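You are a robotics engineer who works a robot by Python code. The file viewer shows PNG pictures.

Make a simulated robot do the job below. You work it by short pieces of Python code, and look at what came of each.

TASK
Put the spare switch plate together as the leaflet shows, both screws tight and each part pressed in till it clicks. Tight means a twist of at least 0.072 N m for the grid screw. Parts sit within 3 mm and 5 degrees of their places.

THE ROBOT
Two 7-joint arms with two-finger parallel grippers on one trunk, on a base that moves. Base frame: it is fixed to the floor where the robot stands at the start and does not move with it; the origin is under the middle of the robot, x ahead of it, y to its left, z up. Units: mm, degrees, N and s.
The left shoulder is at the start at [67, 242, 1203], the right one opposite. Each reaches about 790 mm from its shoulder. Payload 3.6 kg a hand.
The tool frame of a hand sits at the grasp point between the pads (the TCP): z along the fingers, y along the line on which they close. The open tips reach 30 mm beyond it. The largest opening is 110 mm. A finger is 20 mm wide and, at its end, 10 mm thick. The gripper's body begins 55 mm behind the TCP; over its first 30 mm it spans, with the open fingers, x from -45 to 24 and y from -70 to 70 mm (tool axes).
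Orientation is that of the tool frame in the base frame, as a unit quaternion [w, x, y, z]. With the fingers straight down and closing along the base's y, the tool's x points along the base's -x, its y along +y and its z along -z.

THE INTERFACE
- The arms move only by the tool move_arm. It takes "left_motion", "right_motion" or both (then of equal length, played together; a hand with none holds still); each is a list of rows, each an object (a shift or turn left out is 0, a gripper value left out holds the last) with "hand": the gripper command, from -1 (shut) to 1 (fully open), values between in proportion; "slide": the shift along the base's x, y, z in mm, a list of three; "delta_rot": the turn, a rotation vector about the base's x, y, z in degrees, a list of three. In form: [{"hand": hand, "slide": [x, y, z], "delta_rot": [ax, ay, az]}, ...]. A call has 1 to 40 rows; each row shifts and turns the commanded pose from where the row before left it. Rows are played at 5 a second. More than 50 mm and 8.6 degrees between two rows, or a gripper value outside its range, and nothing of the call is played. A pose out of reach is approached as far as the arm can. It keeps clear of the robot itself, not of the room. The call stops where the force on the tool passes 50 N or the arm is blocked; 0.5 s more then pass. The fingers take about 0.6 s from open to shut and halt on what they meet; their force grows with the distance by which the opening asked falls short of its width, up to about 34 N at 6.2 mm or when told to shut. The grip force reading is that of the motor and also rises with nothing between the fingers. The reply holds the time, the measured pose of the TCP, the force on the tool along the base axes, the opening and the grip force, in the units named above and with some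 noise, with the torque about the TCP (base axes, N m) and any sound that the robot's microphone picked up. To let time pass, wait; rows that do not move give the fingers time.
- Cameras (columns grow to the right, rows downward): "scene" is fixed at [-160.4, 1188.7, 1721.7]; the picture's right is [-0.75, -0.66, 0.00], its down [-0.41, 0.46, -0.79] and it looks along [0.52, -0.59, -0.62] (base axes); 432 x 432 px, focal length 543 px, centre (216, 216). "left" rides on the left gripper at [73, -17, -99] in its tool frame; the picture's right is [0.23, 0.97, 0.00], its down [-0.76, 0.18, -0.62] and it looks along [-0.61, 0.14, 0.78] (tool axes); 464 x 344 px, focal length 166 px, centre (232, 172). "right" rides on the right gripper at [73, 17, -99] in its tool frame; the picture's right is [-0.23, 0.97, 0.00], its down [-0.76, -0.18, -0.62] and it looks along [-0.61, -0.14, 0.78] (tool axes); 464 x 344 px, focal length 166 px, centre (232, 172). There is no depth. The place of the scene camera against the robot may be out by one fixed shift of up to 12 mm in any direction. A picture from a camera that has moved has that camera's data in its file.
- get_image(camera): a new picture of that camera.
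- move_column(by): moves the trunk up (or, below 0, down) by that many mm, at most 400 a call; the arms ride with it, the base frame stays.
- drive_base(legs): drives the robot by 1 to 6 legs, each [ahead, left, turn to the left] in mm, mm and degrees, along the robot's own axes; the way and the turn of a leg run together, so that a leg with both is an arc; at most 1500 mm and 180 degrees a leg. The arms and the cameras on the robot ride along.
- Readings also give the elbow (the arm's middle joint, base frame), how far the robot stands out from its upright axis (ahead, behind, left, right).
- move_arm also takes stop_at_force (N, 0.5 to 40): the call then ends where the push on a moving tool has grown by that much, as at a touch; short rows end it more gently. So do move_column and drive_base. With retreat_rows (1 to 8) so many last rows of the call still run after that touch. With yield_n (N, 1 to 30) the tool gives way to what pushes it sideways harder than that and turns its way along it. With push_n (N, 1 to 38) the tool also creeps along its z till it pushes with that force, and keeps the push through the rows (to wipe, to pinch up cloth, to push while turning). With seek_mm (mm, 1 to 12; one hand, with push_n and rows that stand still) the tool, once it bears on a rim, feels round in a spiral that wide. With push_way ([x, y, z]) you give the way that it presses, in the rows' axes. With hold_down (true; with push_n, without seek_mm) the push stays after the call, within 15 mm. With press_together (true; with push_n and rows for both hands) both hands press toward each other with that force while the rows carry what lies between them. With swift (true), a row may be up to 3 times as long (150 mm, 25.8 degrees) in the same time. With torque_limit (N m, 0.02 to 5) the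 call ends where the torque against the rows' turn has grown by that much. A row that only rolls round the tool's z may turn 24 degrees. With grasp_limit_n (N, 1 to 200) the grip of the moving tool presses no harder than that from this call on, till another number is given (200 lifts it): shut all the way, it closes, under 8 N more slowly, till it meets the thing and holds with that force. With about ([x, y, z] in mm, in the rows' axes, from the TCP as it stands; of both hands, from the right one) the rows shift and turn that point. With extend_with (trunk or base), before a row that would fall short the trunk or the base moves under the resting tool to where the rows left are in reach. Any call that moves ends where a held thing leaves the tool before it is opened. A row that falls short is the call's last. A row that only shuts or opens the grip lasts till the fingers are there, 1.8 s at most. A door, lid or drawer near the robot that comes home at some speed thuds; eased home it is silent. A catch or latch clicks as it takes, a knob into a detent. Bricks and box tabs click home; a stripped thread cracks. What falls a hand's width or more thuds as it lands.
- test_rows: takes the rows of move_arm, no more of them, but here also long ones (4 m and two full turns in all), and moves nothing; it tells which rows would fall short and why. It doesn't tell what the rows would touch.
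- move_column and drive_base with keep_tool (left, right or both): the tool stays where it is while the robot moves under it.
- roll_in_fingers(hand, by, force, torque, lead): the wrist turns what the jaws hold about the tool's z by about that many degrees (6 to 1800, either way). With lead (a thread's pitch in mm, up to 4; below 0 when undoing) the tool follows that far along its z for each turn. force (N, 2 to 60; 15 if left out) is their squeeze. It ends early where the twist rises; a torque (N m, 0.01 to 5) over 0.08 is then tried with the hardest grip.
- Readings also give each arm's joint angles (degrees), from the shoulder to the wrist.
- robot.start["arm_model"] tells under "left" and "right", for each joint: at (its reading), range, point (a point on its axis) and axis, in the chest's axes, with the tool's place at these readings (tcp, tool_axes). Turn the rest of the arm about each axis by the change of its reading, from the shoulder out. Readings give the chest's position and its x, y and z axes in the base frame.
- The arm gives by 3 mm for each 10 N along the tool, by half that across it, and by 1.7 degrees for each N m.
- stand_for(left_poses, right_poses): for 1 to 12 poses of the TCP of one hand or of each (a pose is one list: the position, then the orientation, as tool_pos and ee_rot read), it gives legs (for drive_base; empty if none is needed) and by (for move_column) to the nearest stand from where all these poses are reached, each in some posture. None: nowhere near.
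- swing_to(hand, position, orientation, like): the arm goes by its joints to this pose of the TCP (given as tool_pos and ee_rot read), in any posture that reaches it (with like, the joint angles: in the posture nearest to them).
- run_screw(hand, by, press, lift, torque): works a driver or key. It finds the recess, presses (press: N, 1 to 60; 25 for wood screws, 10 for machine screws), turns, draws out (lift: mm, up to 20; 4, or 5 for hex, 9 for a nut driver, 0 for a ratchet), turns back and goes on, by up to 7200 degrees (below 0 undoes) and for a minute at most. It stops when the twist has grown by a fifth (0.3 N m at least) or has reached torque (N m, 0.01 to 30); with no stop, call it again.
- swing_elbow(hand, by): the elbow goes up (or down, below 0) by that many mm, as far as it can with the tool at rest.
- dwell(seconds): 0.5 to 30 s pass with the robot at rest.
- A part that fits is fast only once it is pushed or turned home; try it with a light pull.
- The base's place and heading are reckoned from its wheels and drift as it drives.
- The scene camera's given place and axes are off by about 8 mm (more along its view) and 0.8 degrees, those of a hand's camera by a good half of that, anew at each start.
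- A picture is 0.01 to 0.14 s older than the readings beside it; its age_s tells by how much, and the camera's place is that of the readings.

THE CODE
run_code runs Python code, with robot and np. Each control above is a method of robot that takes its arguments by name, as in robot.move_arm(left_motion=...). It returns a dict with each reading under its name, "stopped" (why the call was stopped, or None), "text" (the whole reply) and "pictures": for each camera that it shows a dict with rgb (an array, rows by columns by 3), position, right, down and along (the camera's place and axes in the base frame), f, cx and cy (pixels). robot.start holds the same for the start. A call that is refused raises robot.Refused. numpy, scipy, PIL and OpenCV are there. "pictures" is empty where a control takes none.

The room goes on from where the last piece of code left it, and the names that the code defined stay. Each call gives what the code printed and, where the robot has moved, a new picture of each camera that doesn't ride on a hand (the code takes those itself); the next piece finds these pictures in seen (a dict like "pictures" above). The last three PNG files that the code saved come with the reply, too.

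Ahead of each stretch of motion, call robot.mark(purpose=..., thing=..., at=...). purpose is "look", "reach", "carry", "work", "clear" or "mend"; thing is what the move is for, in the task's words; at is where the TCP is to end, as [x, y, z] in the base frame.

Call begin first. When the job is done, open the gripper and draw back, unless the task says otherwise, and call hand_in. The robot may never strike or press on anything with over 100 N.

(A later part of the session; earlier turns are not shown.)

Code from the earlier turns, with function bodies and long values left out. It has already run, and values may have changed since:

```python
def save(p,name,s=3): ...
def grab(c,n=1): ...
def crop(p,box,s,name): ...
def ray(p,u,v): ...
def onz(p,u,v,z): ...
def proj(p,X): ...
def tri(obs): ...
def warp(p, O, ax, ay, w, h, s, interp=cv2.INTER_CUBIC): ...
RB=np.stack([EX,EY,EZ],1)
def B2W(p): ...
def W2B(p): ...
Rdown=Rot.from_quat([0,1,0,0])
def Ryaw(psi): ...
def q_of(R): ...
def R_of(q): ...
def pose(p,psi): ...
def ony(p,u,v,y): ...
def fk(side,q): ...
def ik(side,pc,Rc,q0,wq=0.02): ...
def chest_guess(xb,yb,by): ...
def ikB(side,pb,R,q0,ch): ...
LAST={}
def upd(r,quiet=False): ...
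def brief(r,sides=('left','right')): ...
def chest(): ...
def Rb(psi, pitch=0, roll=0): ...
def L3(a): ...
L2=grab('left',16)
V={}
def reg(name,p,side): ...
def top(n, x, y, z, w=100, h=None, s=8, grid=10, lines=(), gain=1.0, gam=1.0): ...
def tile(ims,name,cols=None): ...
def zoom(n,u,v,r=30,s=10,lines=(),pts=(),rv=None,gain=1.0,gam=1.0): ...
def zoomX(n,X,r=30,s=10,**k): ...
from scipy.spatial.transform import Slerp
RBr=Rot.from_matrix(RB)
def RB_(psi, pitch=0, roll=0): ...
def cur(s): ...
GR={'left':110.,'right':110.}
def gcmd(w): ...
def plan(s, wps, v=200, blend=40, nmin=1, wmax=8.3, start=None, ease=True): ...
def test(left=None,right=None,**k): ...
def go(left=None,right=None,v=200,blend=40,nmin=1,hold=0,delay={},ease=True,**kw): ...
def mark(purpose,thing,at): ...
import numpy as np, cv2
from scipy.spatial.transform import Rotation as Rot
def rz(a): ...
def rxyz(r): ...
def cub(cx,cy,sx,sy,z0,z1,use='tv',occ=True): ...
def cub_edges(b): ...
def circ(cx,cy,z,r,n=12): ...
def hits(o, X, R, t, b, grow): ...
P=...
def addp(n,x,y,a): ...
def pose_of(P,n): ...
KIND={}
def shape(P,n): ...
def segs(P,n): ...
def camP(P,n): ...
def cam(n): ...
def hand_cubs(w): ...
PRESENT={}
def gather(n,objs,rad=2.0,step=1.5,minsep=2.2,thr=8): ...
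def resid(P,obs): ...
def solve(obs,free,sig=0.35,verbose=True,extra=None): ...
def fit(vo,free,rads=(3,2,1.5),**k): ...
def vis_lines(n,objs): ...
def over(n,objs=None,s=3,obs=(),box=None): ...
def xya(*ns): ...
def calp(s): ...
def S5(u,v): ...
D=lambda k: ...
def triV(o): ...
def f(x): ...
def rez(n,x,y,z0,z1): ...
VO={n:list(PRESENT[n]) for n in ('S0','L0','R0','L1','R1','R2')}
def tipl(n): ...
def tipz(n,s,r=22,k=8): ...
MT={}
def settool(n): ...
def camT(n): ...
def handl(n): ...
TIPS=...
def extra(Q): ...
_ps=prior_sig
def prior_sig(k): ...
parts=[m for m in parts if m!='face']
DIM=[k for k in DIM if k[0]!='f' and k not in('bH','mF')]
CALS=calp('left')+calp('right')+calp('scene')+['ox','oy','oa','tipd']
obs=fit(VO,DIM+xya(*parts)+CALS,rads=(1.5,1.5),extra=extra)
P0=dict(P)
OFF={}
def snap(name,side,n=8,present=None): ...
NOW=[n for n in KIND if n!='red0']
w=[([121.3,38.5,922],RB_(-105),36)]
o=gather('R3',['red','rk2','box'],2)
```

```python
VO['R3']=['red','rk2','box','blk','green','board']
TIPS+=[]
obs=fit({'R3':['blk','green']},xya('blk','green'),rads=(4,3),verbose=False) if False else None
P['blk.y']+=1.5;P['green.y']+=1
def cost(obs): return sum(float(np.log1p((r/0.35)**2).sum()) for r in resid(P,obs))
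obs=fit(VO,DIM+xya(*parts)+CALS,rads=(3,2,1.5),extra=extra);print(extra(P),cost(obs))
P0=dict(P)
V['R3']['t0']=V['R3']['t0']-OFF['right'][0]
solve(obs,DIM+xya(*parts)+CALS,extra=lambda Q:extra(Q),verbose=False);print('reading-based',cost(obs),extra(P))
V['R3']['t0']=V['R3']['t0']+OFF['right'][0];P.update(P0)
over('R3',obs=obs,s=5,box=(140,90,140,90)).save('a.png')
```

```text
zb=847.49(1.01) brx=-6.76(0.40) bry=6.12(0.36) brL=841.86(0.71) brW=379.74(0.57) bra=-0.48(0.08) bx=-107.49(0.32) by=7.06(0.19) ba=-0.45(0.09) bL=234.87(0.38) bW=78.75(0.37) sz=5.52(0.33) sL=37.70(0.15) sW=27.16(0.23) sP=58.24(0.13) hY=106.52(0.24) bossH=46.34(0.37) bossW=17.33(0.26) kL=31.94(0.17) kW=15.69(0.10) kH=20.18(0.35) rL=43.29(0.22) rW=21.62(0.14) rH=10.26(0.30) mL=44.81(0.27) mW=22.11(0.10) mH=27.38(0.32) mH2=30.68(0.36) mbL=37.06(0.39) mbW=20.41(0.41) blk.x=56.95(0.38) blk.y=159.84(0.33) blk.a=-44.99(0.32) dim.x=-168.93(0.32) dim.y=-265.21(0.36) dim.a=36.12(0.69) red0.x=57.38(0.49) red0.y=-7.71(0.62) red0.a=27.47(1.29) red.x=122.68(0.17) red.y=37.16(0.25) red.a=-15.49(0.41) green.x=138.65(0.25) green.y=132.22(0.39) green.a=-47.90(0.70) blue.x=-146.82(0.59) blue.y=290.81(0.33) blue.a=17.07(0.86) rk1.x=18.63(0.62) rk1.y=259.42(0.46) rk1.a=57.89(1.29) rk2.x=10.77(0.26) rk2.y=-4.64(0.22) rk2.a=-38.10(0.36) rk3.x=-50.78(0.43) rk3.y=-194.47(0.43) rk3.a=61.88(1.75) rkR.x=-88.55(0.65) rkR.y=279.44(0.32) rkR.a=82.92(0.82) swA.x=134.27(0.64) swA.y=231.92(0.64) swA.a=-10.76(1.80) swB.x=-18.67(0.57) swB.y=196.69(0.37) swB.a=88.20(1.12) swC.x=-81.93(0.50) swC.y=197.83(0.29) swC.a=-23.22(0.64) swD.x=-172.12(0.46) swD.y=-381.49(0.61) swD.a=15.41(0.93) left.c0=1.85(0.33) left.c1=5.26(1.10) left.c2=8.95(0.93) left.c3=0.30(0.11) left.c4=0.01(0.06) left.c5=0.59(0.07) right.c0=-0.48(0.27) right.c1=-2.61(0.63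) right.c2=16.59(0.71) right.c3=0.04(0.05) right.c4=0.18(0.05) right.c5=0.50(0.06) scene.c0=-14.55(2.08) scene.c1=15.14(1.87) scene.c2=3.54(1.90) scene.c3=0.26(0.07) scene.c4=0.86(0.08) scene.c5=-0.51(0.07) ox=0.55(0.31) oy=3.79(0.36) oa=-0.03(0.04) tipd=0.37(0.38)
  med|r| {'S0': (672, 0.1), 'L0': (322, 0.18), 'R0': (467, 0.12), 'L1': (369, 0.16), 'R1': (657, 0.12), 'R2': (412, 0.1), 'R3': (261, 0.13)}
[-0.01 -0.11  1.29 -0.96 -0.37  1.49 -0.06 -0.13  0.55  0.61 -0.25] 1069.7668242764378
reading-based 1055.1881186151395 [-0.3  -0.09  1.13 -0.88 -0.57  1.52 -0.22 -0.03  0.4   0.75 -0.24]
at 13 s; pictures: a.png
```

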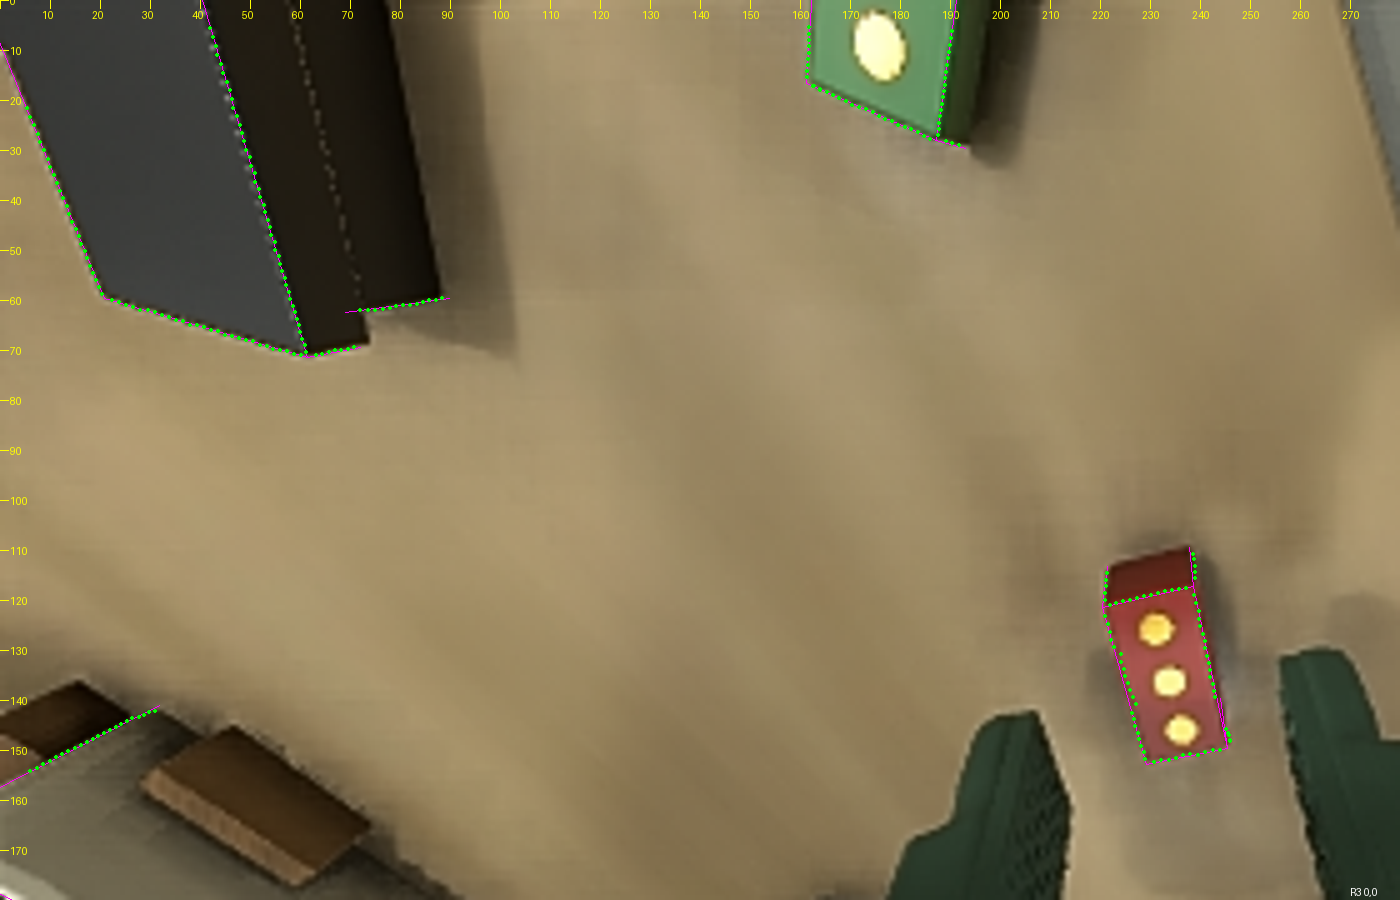

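```python
def cur(s):
    p,R=W2B(LAST[s+'_tool_pos']),RBr.inv()*R_of(LAST[s+'_ee_rot'])
    if s in OFF: p=p+OFF[s][0];R=OFF[s][1]*R
    return p,R
def prior_sig(k):
    if k.endswith('.f'): return 1.0
    if '.c' in k: return ([6,6,12][int(k[-1])] if int(k[-1])<3 else 0.45)*(1.6 if k.startswith('scene') else 1)
    if '.d' in k: return 0.6 if int(k[-1])<3 else 0.12
    return None
def rows_(s,rows,**kw):
    r=robot.move_arm(**{s+'_motion':rows},**kw);upd(r,True);brief(r,(s,));print('  cur',cur(s)[0]);return r
def grasp(s,p,R,v=70,w=0,**kw):
    rows,_=plan(s,[(p,R,None)],v=v)
    rows+=[{'hand':gcmd(w)}];GR[s]=w
    return rows_(s,rows,**kw)
mark('reach','red terminal block',[122.7,37.2,885])
grasp('right',[122.7,37.2,885],RB_(-105.4))
snap('R4','right')
over('R4',['red'],s=8,box=(232,150,80,60)).save('a.png')
```

```text
stopped: None | right joints allow a turn about the tool's z of: [230.0, -110.0] | t 14.6
  right pB [119.78  37.32 885.3 ] ypr [-105.53   -0.08    0.08] F [ 0.05 -0.22 -0.1 ] T [ 0.01  0.01 -0.02] w 15.2 33.9 q [  99.  -12. -106.   34. -107.   96.  -59.]
  cur [121.58  37.09 884.99]
R4 camera-derived TCP minus reading [ 0.98 -0.75 -1.19] [-0.06  0.05  0.08]
at 15 s; pictures: scene, a.png
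```

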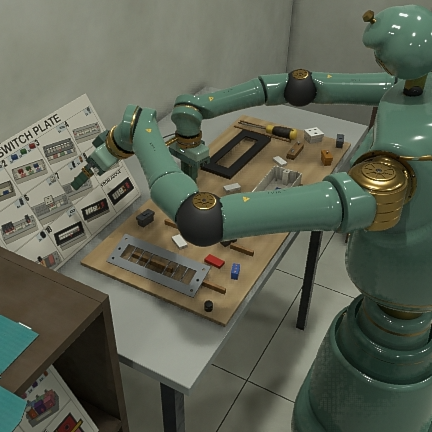

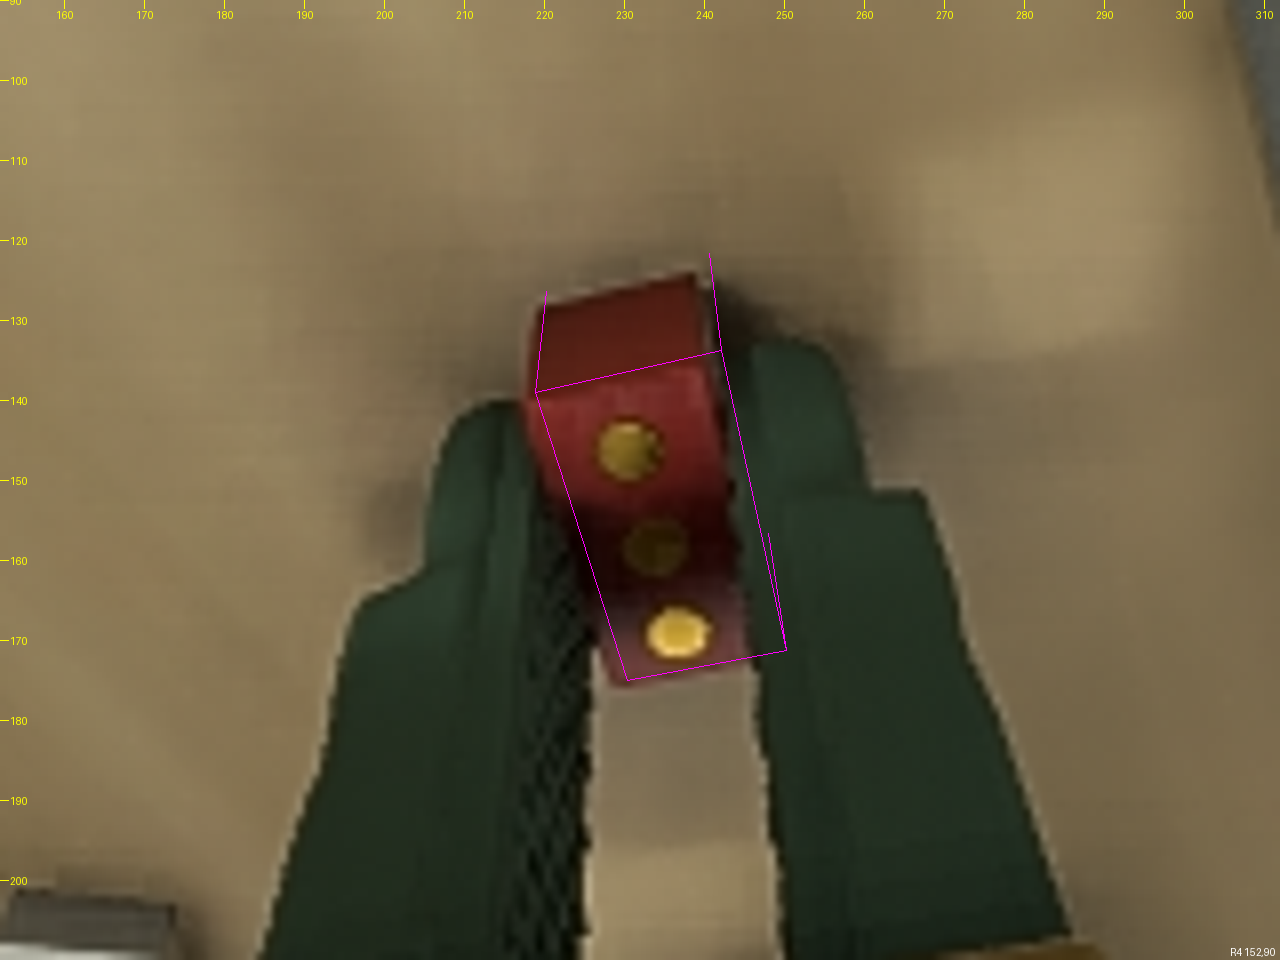

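```python
print(LAST['left_tool_pos'],LAST['left_ee_rot'])
p=robot.get_image(camera='left')['pictures']['left'];print(p['position'],L2['position'],p['along']*100,L2['along']*100)
print(LAST['text'])
```

```text
[720.0, 592.5, 1034.5] [0.354, -0.105, 0.928, 0.04]
[ 607.7  548.7 1058.8] [ 607.6  548.6 1058.8] [ 91.7   35.69 -17.83] [ 91.69  35.7  -17.82]
time_s: 14.6
left_tool_pos: [720.0, 592.5, 1034.5]
left_ee_rot: [0.354, -0.105, 0.928, 0.04]
left_wrist_force: [0.2, 0.4, -0.9]
left_wrist_torque: [0.0, 0.05, 0.01]
left_width: 110.0
left_finger_force: 0.1
left_joint angles: [99.0, 47.3, -80.6, 86.4, 82.7, -77.6, 65.1]
left_elbow: [329.1, 662.9, 1140.4]
right_tool_pos: [703.2, 313.5, 885.3]
right_ee_rot: [0.001, 0.722, 0.692, 0.0]
right_wrist_force: [0.1, -0.2, -0.1]
right_wrist_torque: [0.01, 0.01, -0.02]
right_width: 15.2
right_finger_force: 33.9
right_joint angles: [98.8, -11.5, -105.9, 34.1, -107.1, 95.5, -58.8]
right_elbow: [524.5, 88.7, 1121.8]
right joints allow a turn about the tool's z of: [230.0, -110.0]
trunk travel left (down, up): [-258.0, 505.0]
robot x, y, heading: [115.0, 151.0, 12.9]
stands out: [716.0, 305.0, 522.0, 305.0]
chest position: [181.7, 168.5, 1144.6]
chest axes: [[0.9577, 0.2172, -0.1889], [-0.2213, 0.9752, -0.0002], [0.1842, 0.042, 0.982]]
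at 15 s; pictures: none, as the robot has not moved
```

```python
def dpar(*ns): return ['%s.d%d'%(n,i) for n in ns for i in range(6)]
def tool_of(n):
    # tool pose of a view, with that view's own fitted pose correction
    v=V[n];c=camP(P,n);Q=dict(P)
    for i in range(6):Q['%s.d%d'%(n,i)]=0.
    c0=camP(Q,n);Rc=lambda c:np.stack([c['right'],c['down'],c['along']],1)
    dR=Rc(c)@Rc(c0).T
    return c['position']+dR@(v['tp']-c0['position']),dR@v['tR']
HELD={}
def hold(n,m,fitz=False,rads=(3,2,1.2),show=True):
    # fit part m in picture n and note its pose in the tool frame
    V[n]['grow']=0.7
    P.setdefault(m+'.z',0.)
    obs=fit({n:[m]},xya(m)+([m+'.z'] if fitz else []),rads=rads)
    tp,tR=tool_of(n);R,t=pose_of(P,m);HELD[m]=(tR.T@R,tR.T@(t-tp))
    print('in hand',HELD[m][1],'yaw',np.degrees(np.arctan2(HELD[m][0][1,0],HELD[m][0][0,0])))
    return obs
def set_held(n,m):
    tp,tR=tool_of(n);R=tR@HELD[m][0];t=tp+tR@HELD[m][1]
    P[m+'.x'],P[m+'.y'],P[m+'.z']=t[0],t[1],t[2]-P['zb'];a=np.degrees(np.arctan2(R[1,0],R[0,0]));P[m+'.a']=a
    if m+'.rx' in P:
        rv=np.degrees(Rot.from_matrix(R@rz(-a)).as_rotvec());P[m+'.rx'],P[m+'.ry']=rv[:2]
P.update(kL=32.,kW=15.8,kH=20.1)
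for k in xya('red'): P[k.replace('red','red1')]=P[k]
KIND['red1']='block'
for n in('R2','R3'):
    VO[n]=['red1' if m=='red' else m for m in VO[n]];PRESENT[n]=['red1' if m=='red' else m for m in PRESENT[n]]
parts=['red1' if m=='red' else m for m in parts]
o=hold('R4','red',True);o=hold('R4','red') if not P.update({'red.z':0.}) else 0
def seat(i): return rz(P['ba'])@np.array([0,i*P['sP'],P['sz']])+[P['bx'],P['by'],P['zb']]
s_=seat(1);print(s_)
p0=cur('right')[0]
w=[(p0+[-8,0,65],None),([s_[0],s_[1],962],RB_(-90.4)),([s_[0],s_[1],918],None)]
test(right=w)
mark('carry','red terminal block',[s_[0],s_[1],890])
go(right=w,v=180)
snap('R5','right');set_held('R5','red')
over('R5',['red','box'],s=4,box=(232,125,180,125)).save('a.png')
```

```text
red.x=120.69(0.35) red.y=36.30(0.42) red.a=-16.34(0.90) red.z=-0.54(0.75)
  med|r| {'R4': (50, 0.19)}
in hand [-0.18 -0.02 37.16] yaw 90.88495290073121
red.x=120.93(0.42) red.y=36.60(0.15) red.a=-16.34(1.67)
  med|r| {'R4': (49, 0.23)}
in hand [ 0.17  0.13 36.62] yaw 90.88107332523911
[-107.04   65.3   853.01]
[10] every row is in reach
stopped: None | right joints allow a turn about the tool's z of: [220.0, -150.0] | t 17.2
  right pB [-108.92   67.13  919.  ] ypr [-90.19  -0.05  -0.25] F [-0.55 -0.18  0.2 ] T [ 0.03  0.02 -0.01] w 15.2 34.1 q [ 106.    3. -101.  103. -116.   94.  -19.]
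R5 camera-derived TCP minus reading [ 0.82 -0.58 -0.41] [-0.1   0.01  0.08]
at 17 s; pictures: scene, a.png
```

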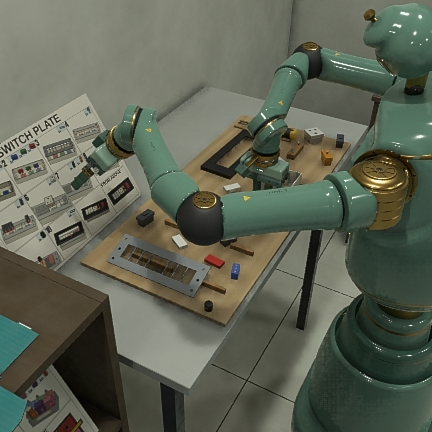

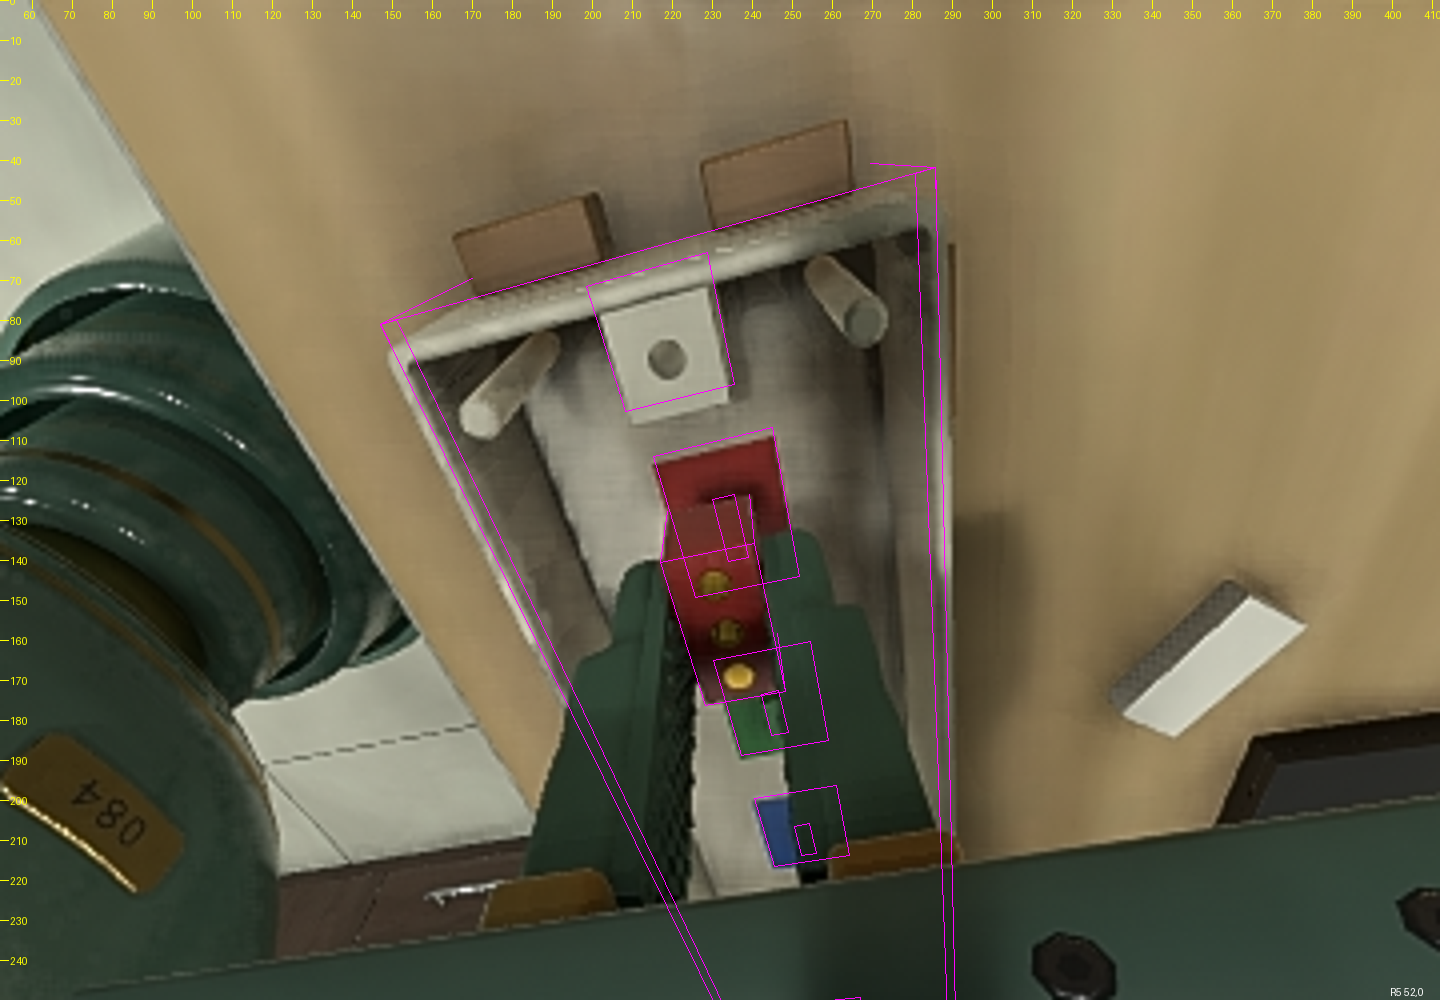

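```python
def boxshape(P):
    L,W,H,T=P['bL'],P['bW'],P['bH'],P['bT']
    cs=[cub(s*(W-T)/2,0,T,L,0,H,'') for s in(1,-1)]+[cub(0,s*(L-T)/2,W,T,0,H,'') for s in (1,-1)]
    ex=[]
    for i in(-1,0,1): cs+=[cub(0,i*P['sP'],P['sW'],P['sL'],P['sz']-0.1,P['sz'],'t',False),cub(0,i*P['sP'],P['ribW'],P['ribL'],P['sz'],P['sz']+P['ribH'],'')]
    for s in(1,-1):
        b=cub(0,s*P['hY'],P['bossW'],P['bossW'],0,P['bossH'],'t');E=cub_edges(b);b['use']='';cs+=[b]
        ex+=[e for i,e in enumerate(E) if i!=(0 if s>0 else 2)]+circ(0,s*P['hY'],P['bossH'],P['hR'],8)
    return cs,ex
_shape=shape
def shape(P,n):
    if n=='box': return (rz(P['ba']),np.array([P['bx'],P['by'],P['zb']]))+boxshape(P)
    return _shape(P,n)
P.update(hY=105.,bossW=16.,hR=2.4,bL=230.,bW=80.,bH=46.5,bossH=46.)
V['R5']['grow']=1.0
VO['R5']=['box','rk2'];VO['R4']=['box','rk2','board','blk','green']
NEAR=set()
DIM=[k for k in DIM if k not in('bL','bW')]+['hR']
DV=['R1','R2','R3','R4','R5','L1']
for n in DV:
    for k in dpar(n):P.setdefault(k,0.)
obs=fit(VO,DIM+xya(*parts)+CALS+dpar(*DV),rads=(2.5,1.5,1.2),extra=extra)
for n in DV: print(n,tool_of(n)[0]-V[n]['tp'],'reading',V[n].get('rp',V[n]['tp'])-V[n]['tp'])
set_held('R5','red');print(pose_of(P,'red')[1],P['red.a'],seat(1))
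over('R5',['red','box'],s=7,box=(225,130,90,90),obs=obs).save('a.png')
```

```text
zb=847.90(1.20) brx=-7.39(0.51) bry=6.64(0.54) brL=842.01(1.02) brW=379.90(0.70) bra=-0.17(0.13) bx=-108.12(0.43) by=7.31(0.28) ba=-0.19(0.14) sz=5.37(0.39) sL=37.73(0.15) sW=27.49(0.17) sP=58.16(0.13) hY=105.23(0.21) bossH=46.02(0.40) bossW=15.86(0.13) kL=32.01(0.16) kW=15.72(0.10) kH=20.54(0.38) rL=43.16(0.19) rW=21.57(0.12) rH=10.47(0.34) mL=44.91(0.26) mW=22.16(0.11) mH=27.51(0.37) mH2=30.64(0.42) mbL=37.27(0.38) mbW=20.22(0.41) hR=2.62(0.14) blk.x=55.06(0.65) blk.y=160.59(0.54) blk.a=-44.78(0.35) dim.x=-168.27(0.59) dim.y=-264.97(0.58) dim.a=36.44(0.68) red0.x=56.69(0.57) red0.y=-6.78(0.72) red0.a=27.73(1.19) red1.x=121.88(0.44) red1.y=38.32(0.56) red1.a=-15.35(0.43) green.x=137.28(0.55) green.y=133.29(0.65) green.a=-47.37(0.69) blue.x=-149.20(0.92) blue.y=290.57(0.38) blue.a=17.33(0.84) rk1.x=16.54(0.86) rk1.y=260.35(0.56) rk1.a=58.40(1.31) rk2.x=10.11(0.36) rk2.y=-3.84(0.38) rk2.a=-37.74(0.31) rk3.x=-50.61(0.56) rk3.y=-193.89(0.54) rk3.a=61.15(1.57) rkR.x=-90.27(0.92) rkR.y=279.54(0.38) rkR.a=83.57(0.80) swA.x=132.53(0.85) swA.y=233.42(0.84) swA.a=-10.54(1.81) swB.x=-20.39(0.74) swB.y=197.33(0.44) swB.a=88.53(0.99) swC.x=-83.73(0.72) swC.y=198.03(0.34) swC.a=-22.87(0.65) swD.x=-170.65(0.81) swD.y=-381.45(0.81) swD.a=15.94(0.89) left.c0=2.64(0.64) left.c1=1.16(1.63) left.c2=6.40(1.20) left.c3=0.05(0.15) left.c4=0.20(0.10) left.c5=0.41(0.11) right.c0=-1.70(0.53) right.c1=-3.03(0.81) right.c2=15.35(0.89) right.c3=0.00(0.07) right.c4=0.42(0.09) right.c5=0.28(0.10) scene.c0=-7.04(3.05) scene.c1=15.85(2.03) scene.c2=2.15(2.23) scene.c3=0.27(0.07) scene.c4=0.59(0.12) scene.c5=-0.67(0.09) ox=1.70(0.77) oy=2.41(0.75) oa=0.01(0.07) tipd=0.52(0.45)
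  med|r| {'S0': (636, 0.08), 'L0': (331, 0.14), 'R0': (426, 0.09), 'L1': (353, 0.17), 'R1': (658, 0.09), 'R2': (398, 0.08), 'R3': (242, 0.11), 'R5': (209, 0.09), 'R4': (56, 0.12)}
R1 [ 0.3   0.41 -0.52] reading [0. 0. 0.]
R2 [ 0.26  0.17 -0.03] reading [0. 0. 0.]
R3 [-0.59 -0.33  0.17] reading [-1.8   0.23  0.31]
R4 [-0.07  0.32  0.06] reading [-0.98  0.75  1.19]
R5 [-0.    0.73 -0.51] reading [-0.82  0.58  0.41]
L1 [ 0.22 -0.27  0.43] reading [0. 0. 0.]
[-108.15   67.41  881.47] -0.9410309056738658 [-107.93   65.47  853.27]
at 17 s; pictures: a.png
```

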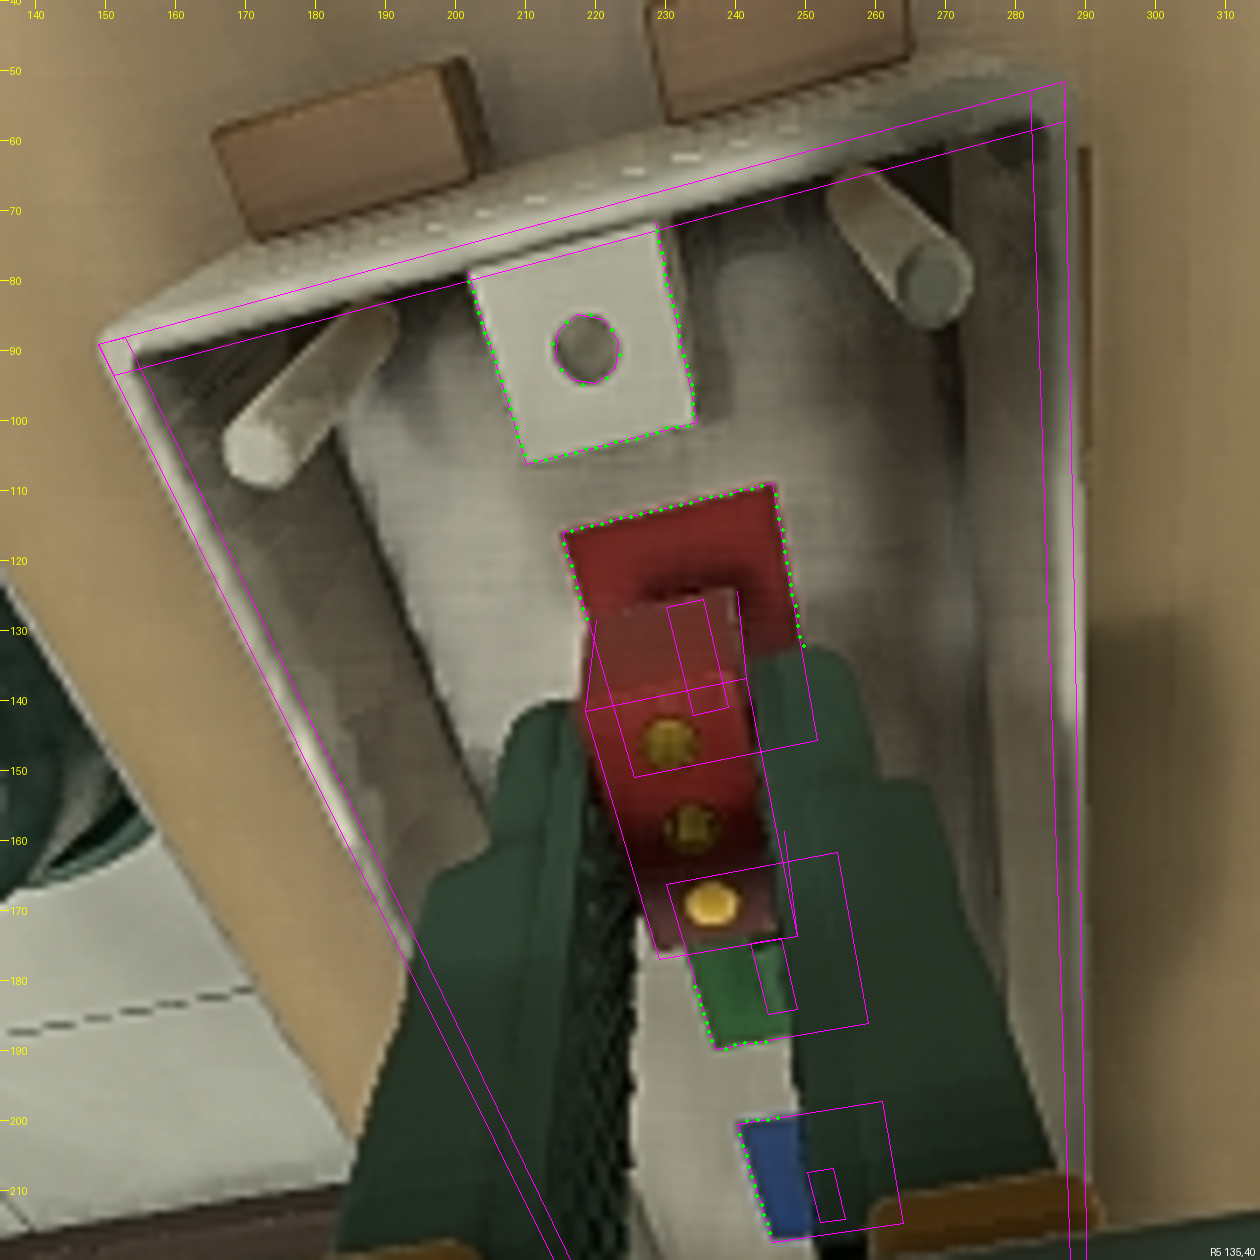

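```python
def block(P):
    return [cub(0,0,P['kW'],P['kL'],0,P['kH'],'tvb')],[e for i in(-1,0,1) for e in circ(0,i*P['kP'],P['kH']+P['kS'],P['kR'],8)]
P.update(kP=10.,kS=0.5,kR=2.6)
for n in('red','green','blue','red1','red0'):KIND[n]=block
addp('red',121,37,-15.5);P['red.z']=0.
V['R4']['grow']=0.7
o=fit({'R4':['red'],'R3':['red1'],'R2':['red1']},xya('red','red1')+['kP','kS','kR','kH','kL','kW'],rads=(2,1.2,1.2))
o=hold('R4','red',rads=(1.2,))
im1=over('R4',['red'],s=10,box=(232,150,35,35),obs=o)
set_held('R5','red');print(pose_of(P,'red')[1],P['red.a'],seat(1))
im2=over('R5',['red'],s=10,box=(232,150,35,35))
tile([im1,im2],'a.png')
```

```text
red.x=120.42(0.15) red.y=37.88(0.12) red.a=-15.64(0.66) red1.x=122.25(0.08) red1.y=38.17(0.08) red1.a=-15.04(0.38) kP=10.11(0.15) kS=1.10(0.26) kR=2.76(0.09) kH=19.91(0.17) kL=31.96(0.15) kW=15.77(0.14)
  med|r| {'R4': (83, 0.19), 'R3': (93, 0.23), 'R2': (134, 0.21)}
red.x=120.42(0.14) red.y=37.87(0.09) red.a=-15.64(0.66)
  med|r| {'R4': (83, 0.19)}
in hand [ 0.96 -0.55 36.27] yaw 90.21343947039814
[-108.83   68.2   881.82] -0.27336798255012545 [-107.93   65.47  853.27]
at 17 s; pictures: a.png
```

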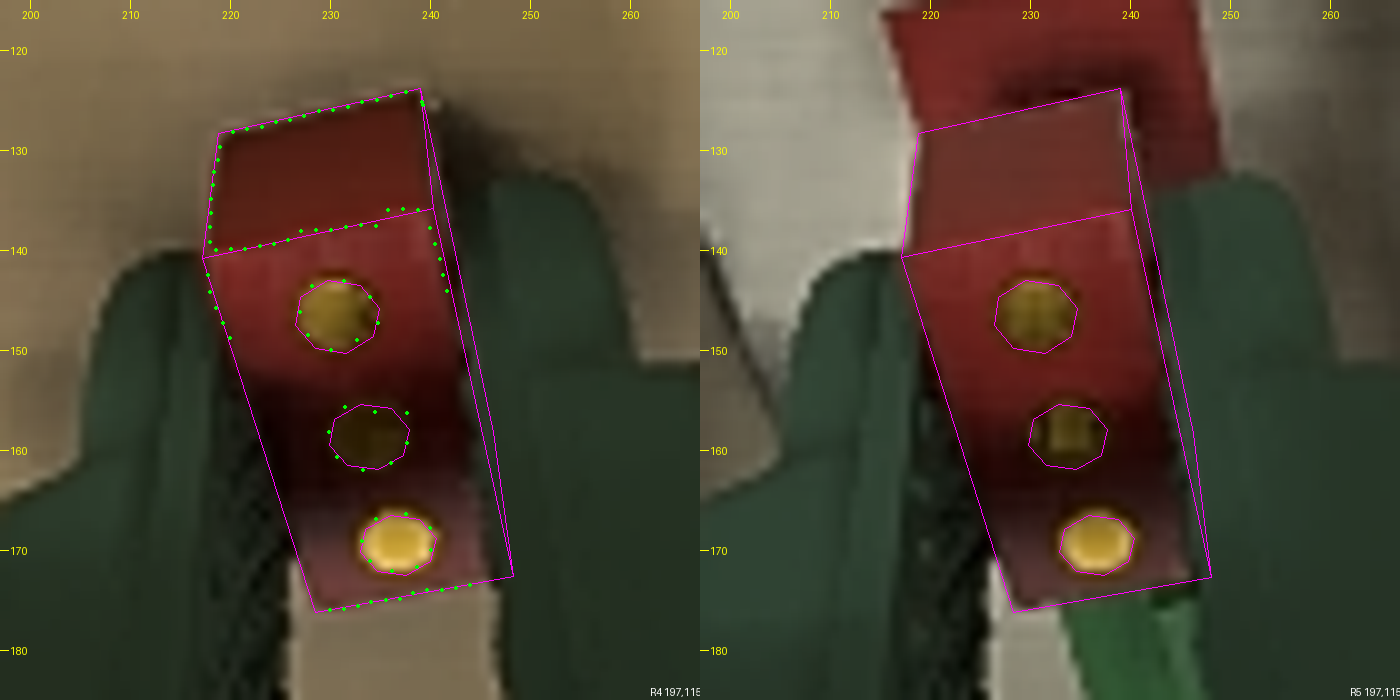

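```python
def now_tool(n):
    # tool pose now: the fitted pose of view n plus the move read since
    s=V[n]['side'];tp,tR=tool_of(n)
    return tp+(W2B(LAST[s+'_tool_pos'])-V[n]['rp']),(RB.T@R_of(LAST[s+'_ee_rot']).as_matrix())@V[n]['rR'].T@tR
def aim(n,m,Rt,tt):
    # tool pose (in the planner's frame) that puts held part m at Rt,tt
    s=V[n]['side'];tp,tR=tool_of(n);Rh,th_=HELD[m]
    Rn=Rt@Rh.T;pn=tt-Rn@th_
    pc,Rc=cur(s);pa,Ra=now_tool(n)
    return pc+(pn-pa),Rot.from_matrix(Rn@Ra.T)*Rc
def part_now(n,m):
    pa,Ra=now_tool(n);return pa+Ra@HELD[m][1]
pt,Rt=aim('R5','red',rz(P['ba']),seat(1));print(pt,cur('right')[0],(Rt*Rdown.inv()).as_euler('ZYX',degrees=True))
mark('carry','red terminal block',pt)
r=go(right=[(pt+[0,0,12],Rt),(pt+[0,0,-1.5],None)],v=25,blend=4,stop_at_force=8)
print(part_now('R5','red')-seat(1))
snap('R6','right');set_held('R6','red');print(pose_of(P,'red')[1]-seat(1))
over('R6',['red','box'],s=7,box=(225,130,90,90)).save('a.png')
```

```text
[-107.4    63.86  890.05] [-108.1    66.56  918.59] [-90.03  -0.21   0.05]
stopped: None | right joints allow a turn about the tool's z of: [220.0, -160.0] | t 19.2
  right pB [-107.1    63.94  891.5 ] ypr [-90.12   0.12   0.34] F [0.08 0.8  3.6 ] T [ 0.02 -0.03 -0.02] w 15.2 34.1 q [ 103.    3. -103.  103. -119.   92.  -18.]
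[ 1.3  -0.35  1.05]
R6 camera-derived TCP minus reading [ 2.19 -0.29 -1.5 ] [0.07 0.01 0.03]
[ 2.68 -0.74  0.46]
at 19 s; pictures: scene, a.png
```

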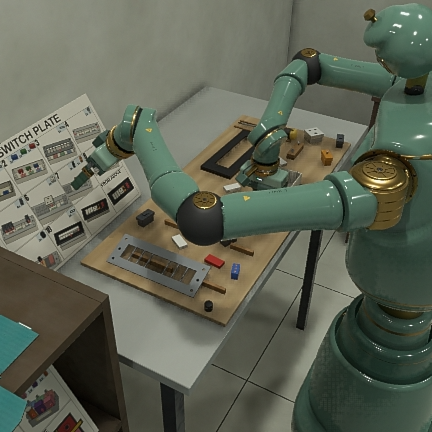

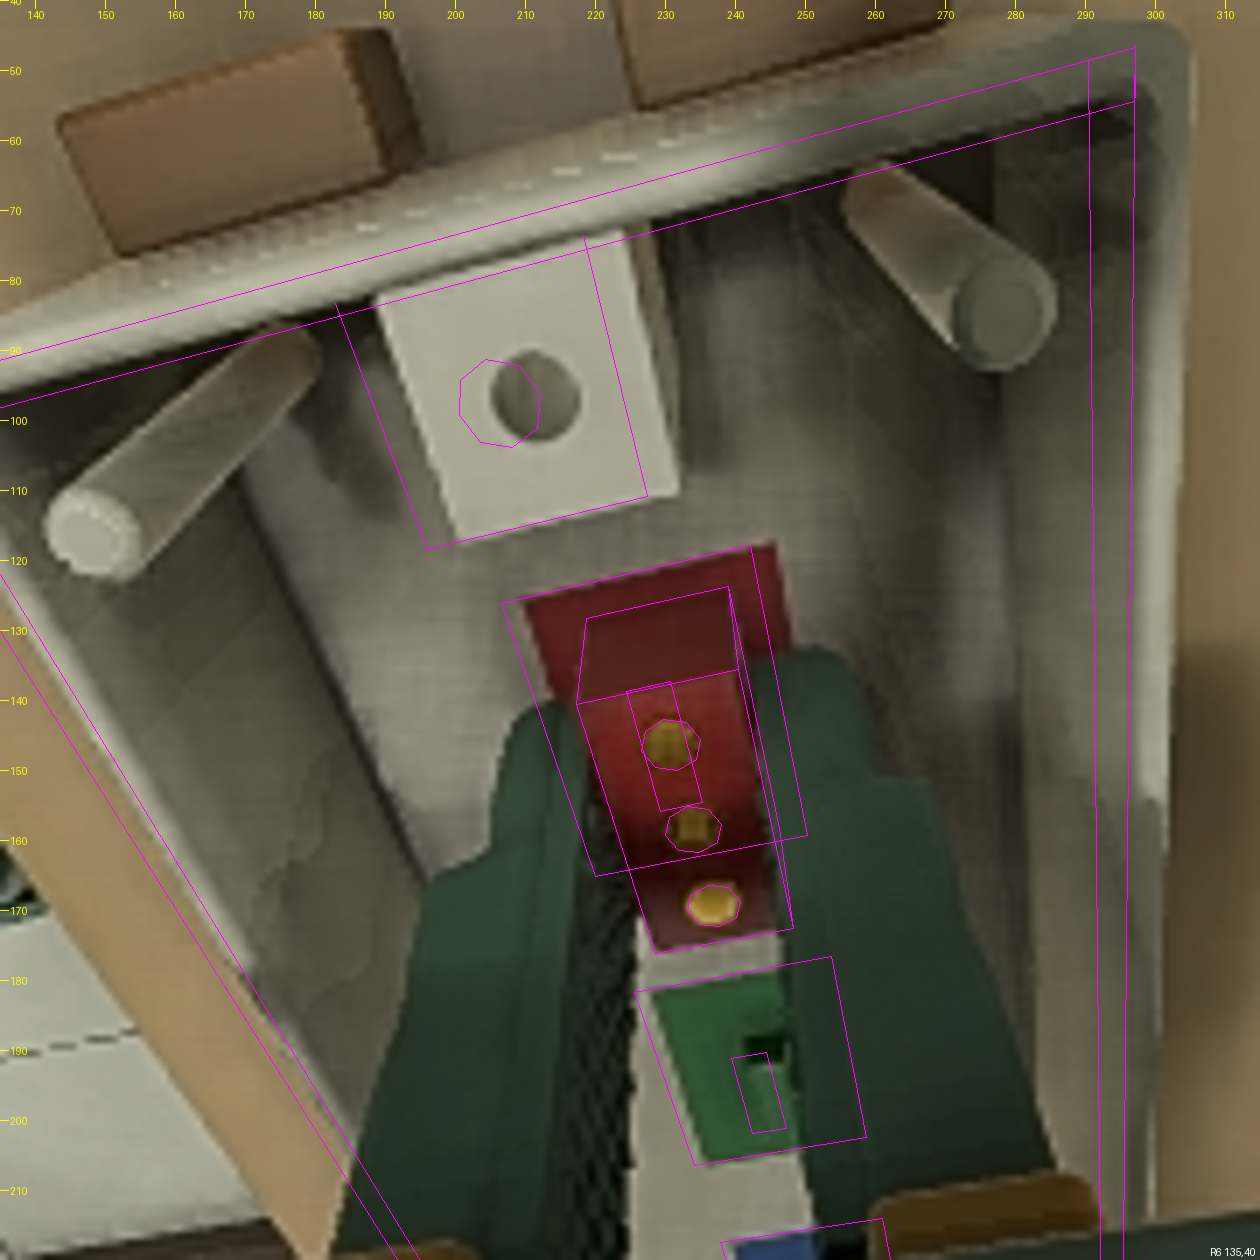

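```python
def prior_sig(k):
    if k.endswith('.f'): return 1.0
    if '.c' in k: return ([6,6,12][int(k[-1])] if int(k[-1])<3 else 0.45)*(1.6 if k.startswith('scene') else 1)
    if '.d' in k: return 0.9 if int(k[-1])<3 else 0.12
    return None
def locate(n,objs,extra_free=(),rads=(5,3,1.5,1.2),grow=1.0):
    V[n]['grow']=grow
    o=fit({n:objs},dpar(n)+list(extra_free),rads=rads)
    tp=tool_of(n)[0];print(' ',n,'fitted TCP',tp,'- reading',tp-V[n]['rp'],'- camera',tp-V[n]['tp']);return o
o=locate('R6',['box'],rads=(7,5,3,1.5,1.2));set_held('R6','red');print('block - seat',pose_of(P,'red')[1]-seat(1))
mark('work','red terminal block',pt)
r=rows_('right',[{}]*3,push_n=20)
print(r['text'].split('\n')[-3:])
snap('R7','right');o=locate('R7',['box'],rads=(7,5,3,1.5,1.2));set_held('R7','red');print('block - seat',pose_of(P,'red')[1]-seat(1))
over('R7',['red','box'],s=7,box=(225,130,90,90),obs=o).save('a.png')
```

```text
med|r| {'R6': (164, 0.13)}
  R6 fitted TCP [-107.22   63.77  889.72] - reading [-0.13 -0.16 -1.78] - camera [-2.32  0.12 -0.28]
block - seat [ 0.34 -0.61  0.18]
stopped: None | right joints allow a turn about the tool's z of: [210.0, -160.0] / heard: snap | t 20.0
  right pB [-107.34   63.79  890.1 ] ypr [-90.19   0.05   0.25] F [ 0.46 -2.88 21.  ] T [-0.24  0.12  0.01] w 15.2 33.7 q [ 102.    3. -103.  102. -118.   92.  -18.]
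  cur [-105.15   63.5   888.6 ]
['chest position: [180.3, 165.9, 1146.7]', 'chest axes: [[0.9584, 0.2173, -0.1851], [-0.2211, 0.9752, 0.0002], [0.1805, 0.0407, 0.9827]]', 'heard: snap']
R7 camera-derived TCP minus reading [ 0.37 -0.67 -0.03] [-0.14 -0.01  0.11]

  med|r| {'R7': (176, 0.12)}
  R7 fitted TCP [-107.53   63.9   888.68] - reading [-0.19  0.11 -1.42] - camera [-0.56  0.78 -1.39]
block - seat [ 0.03 -0.62 -0.87]
at 20 s; pictures: scene, a.png
```

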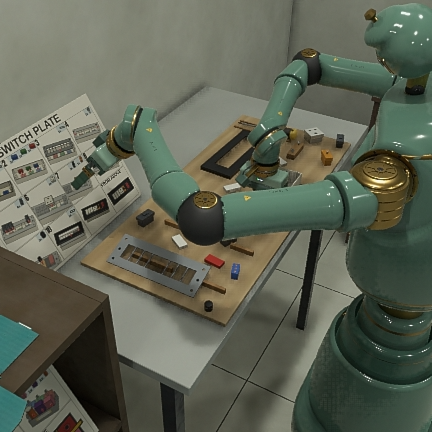

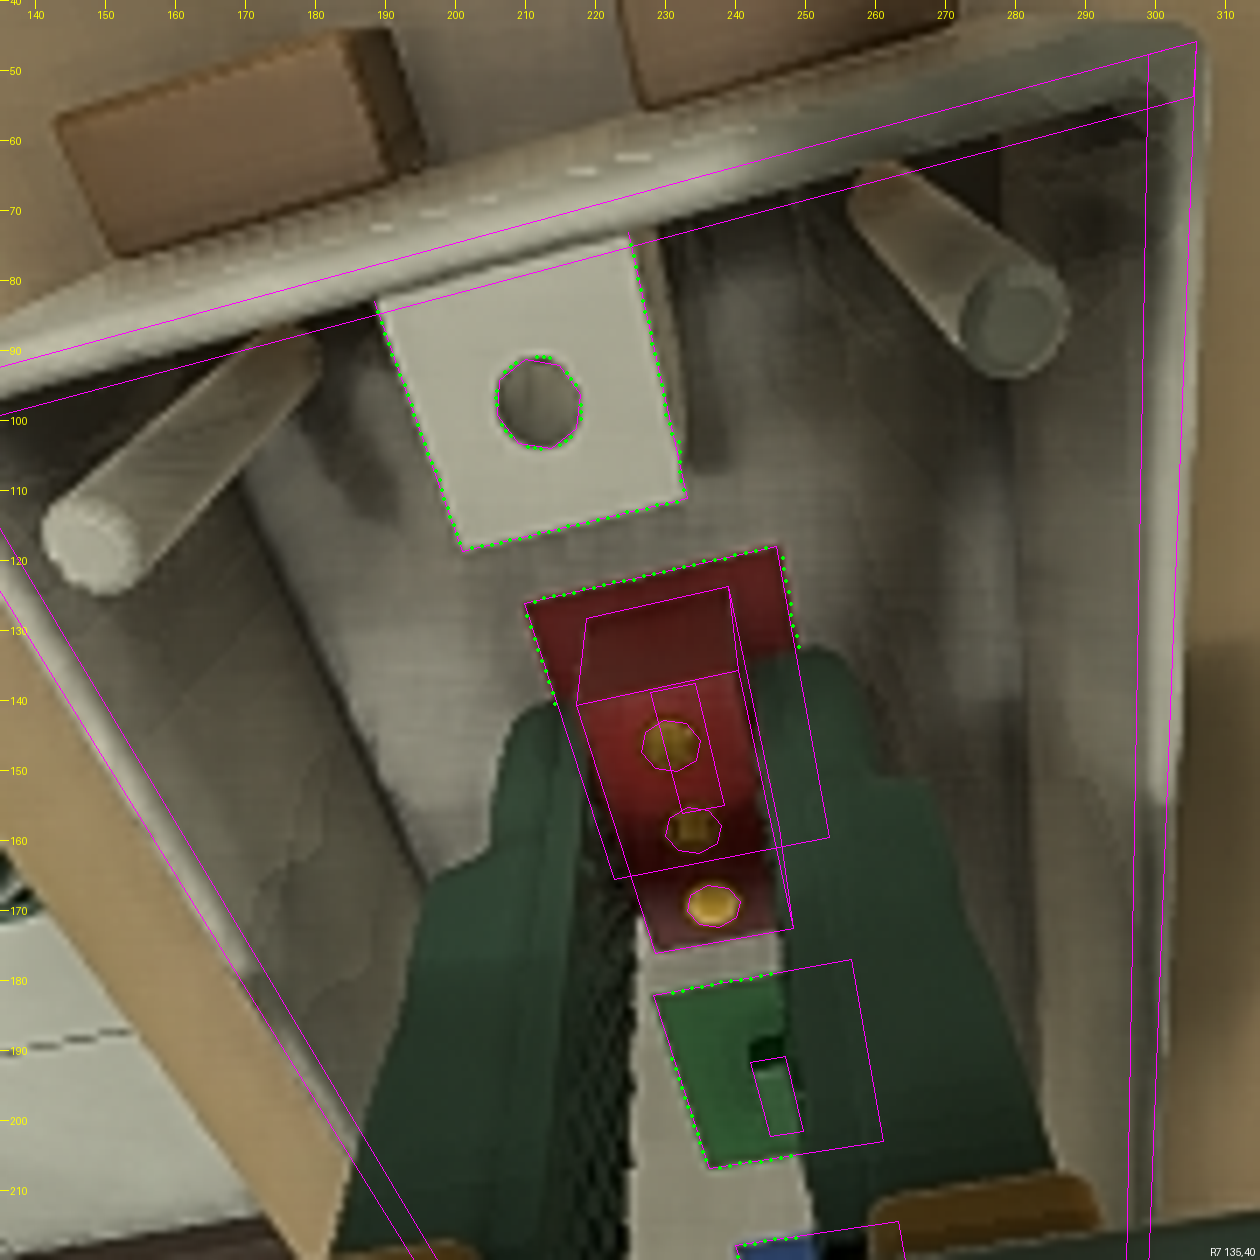

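```python
OFF.clear()
def use_reading(n):
    v=V[n];R,t=MT[v['side']]
    Rm=Slerp([0,1],Rot.from_matrix([v['rR'],v['R0']@R.T]))(0.5).as_matrix()
    v['tR'],v['tp']=Rm,v['rp'].copy();v['R0']=Rm@R;v['t0']=v['tp']+Rm@t
def snap(name,side,n=8,present=None):
    v=reg(name,grab(side,n),side)
    if side!='scene':
        v['rp'],v['rR']=v['tp'],v['tR'];v['tc']=v['t0'].copy();use_reading(name)
        for k in dpar(name):P[k]=0.
    PRESENT[name]=list(present or NOW);return v
for n in('R3','R4','R5','R6','R7'):
    old=V[n]['t0'].copy();use_reading(n)
    dd=V[n]['R0'].T@(old-V[n]['t0'])
    for i in range(3):P['%s.d%d'%(n,i)]+=dd[i]
Z=lambda d:{'slide':[0,0,float(d)]}
r=rows_('right',[Z(1.5),Z(1),{},{},{}])
print(r['text'])
snap('R8','right');o=locate('R8',['box'],rads=(4,3,1.5,1.2));set_held('R8','red');print('block - seat',pose_of(P,'red')[1]-seat(1))
over('R8',['red','box'],s=7,box=(225,130,90,90),obs=o).save('a.png')
```

```text
stopped: None | right joints allow a turn about the tool's z of: [210.0, -160.0] | t 21.1
  right pB [-107.34   63.79  890.1 ] ypr [-90.19   0.05   0.25] F [-0.67 -2.   11.5 ] T [-0.18  0.09 -0.05] w 15.2 33.4 q [ 103.    3. -103.  102. -118.   92.  -18.]
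  cur [-107.34   63.79  890.1 ]
time_s: 21.1
left_tool_pos: [719.3, 592.2, 1035.4]
left_ee_rot: [0.355, -0.107, 0.928, 0.041]
left_wrist_force: [0.0, -0.2, -1.5]
left_mean force: [0.18, -0.21, 0.06]
left_wrist_torque: [-0.01, 0.02, -0.01]
left_width: 110.0
left_finger_force: 0.1
left_joint angles: [98.6, 47.2, -80.7, 86.1, 82.4, -77.3, 65.0]
left_elbow: [327.8, 661.6, 1140.8]
right_tool_pos: [476.0, 287.8, 890.1]
right_ee_rot: [0.001, 0.623, 0.782, 0.002]
right_wrist_force: [-0.2, -2.1, 11.5]
right_mean force: [-0.84, -1.89, 11.98]
right_wrist_torque: [-0.2, 0.05, -0.05]
right_width: 15.2
right_finger_force: 33.4
right_joint angles: [102.6, 2.7, -103.3, 102.5, -118.4, 91.6, -17.7]
right_elbow: [552.5, 16.2, 1147.4]
right joints allow a turn about the tool's z of: [210.0, -160.0]
trunk travel left (down, up): [-260.0, 503.0]
robot x, y, heading: [115.0, 151.0, 12.9]
stands out: [715.0, 305.0, 521.0, 302.0]
chest position: [180.8, 166.2, 1146.5]
chest axes: [[0.9583, 0.2174, -0.1857], [-0.2213, 0.9752, 0.0001], [0.1811, 0.041, 0.9826]]

  med|r| {'R8': (174, 0.13)}
  R8 fitted TCP [-107.52   63.91  888.72] - reading [-0.18  0.12 -1.38] - camera [-0.18  0.12 -1.38]
block - seat [ 0.04 -0.58 -0.82]
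at 21 s; pictures: scene, a.png
```

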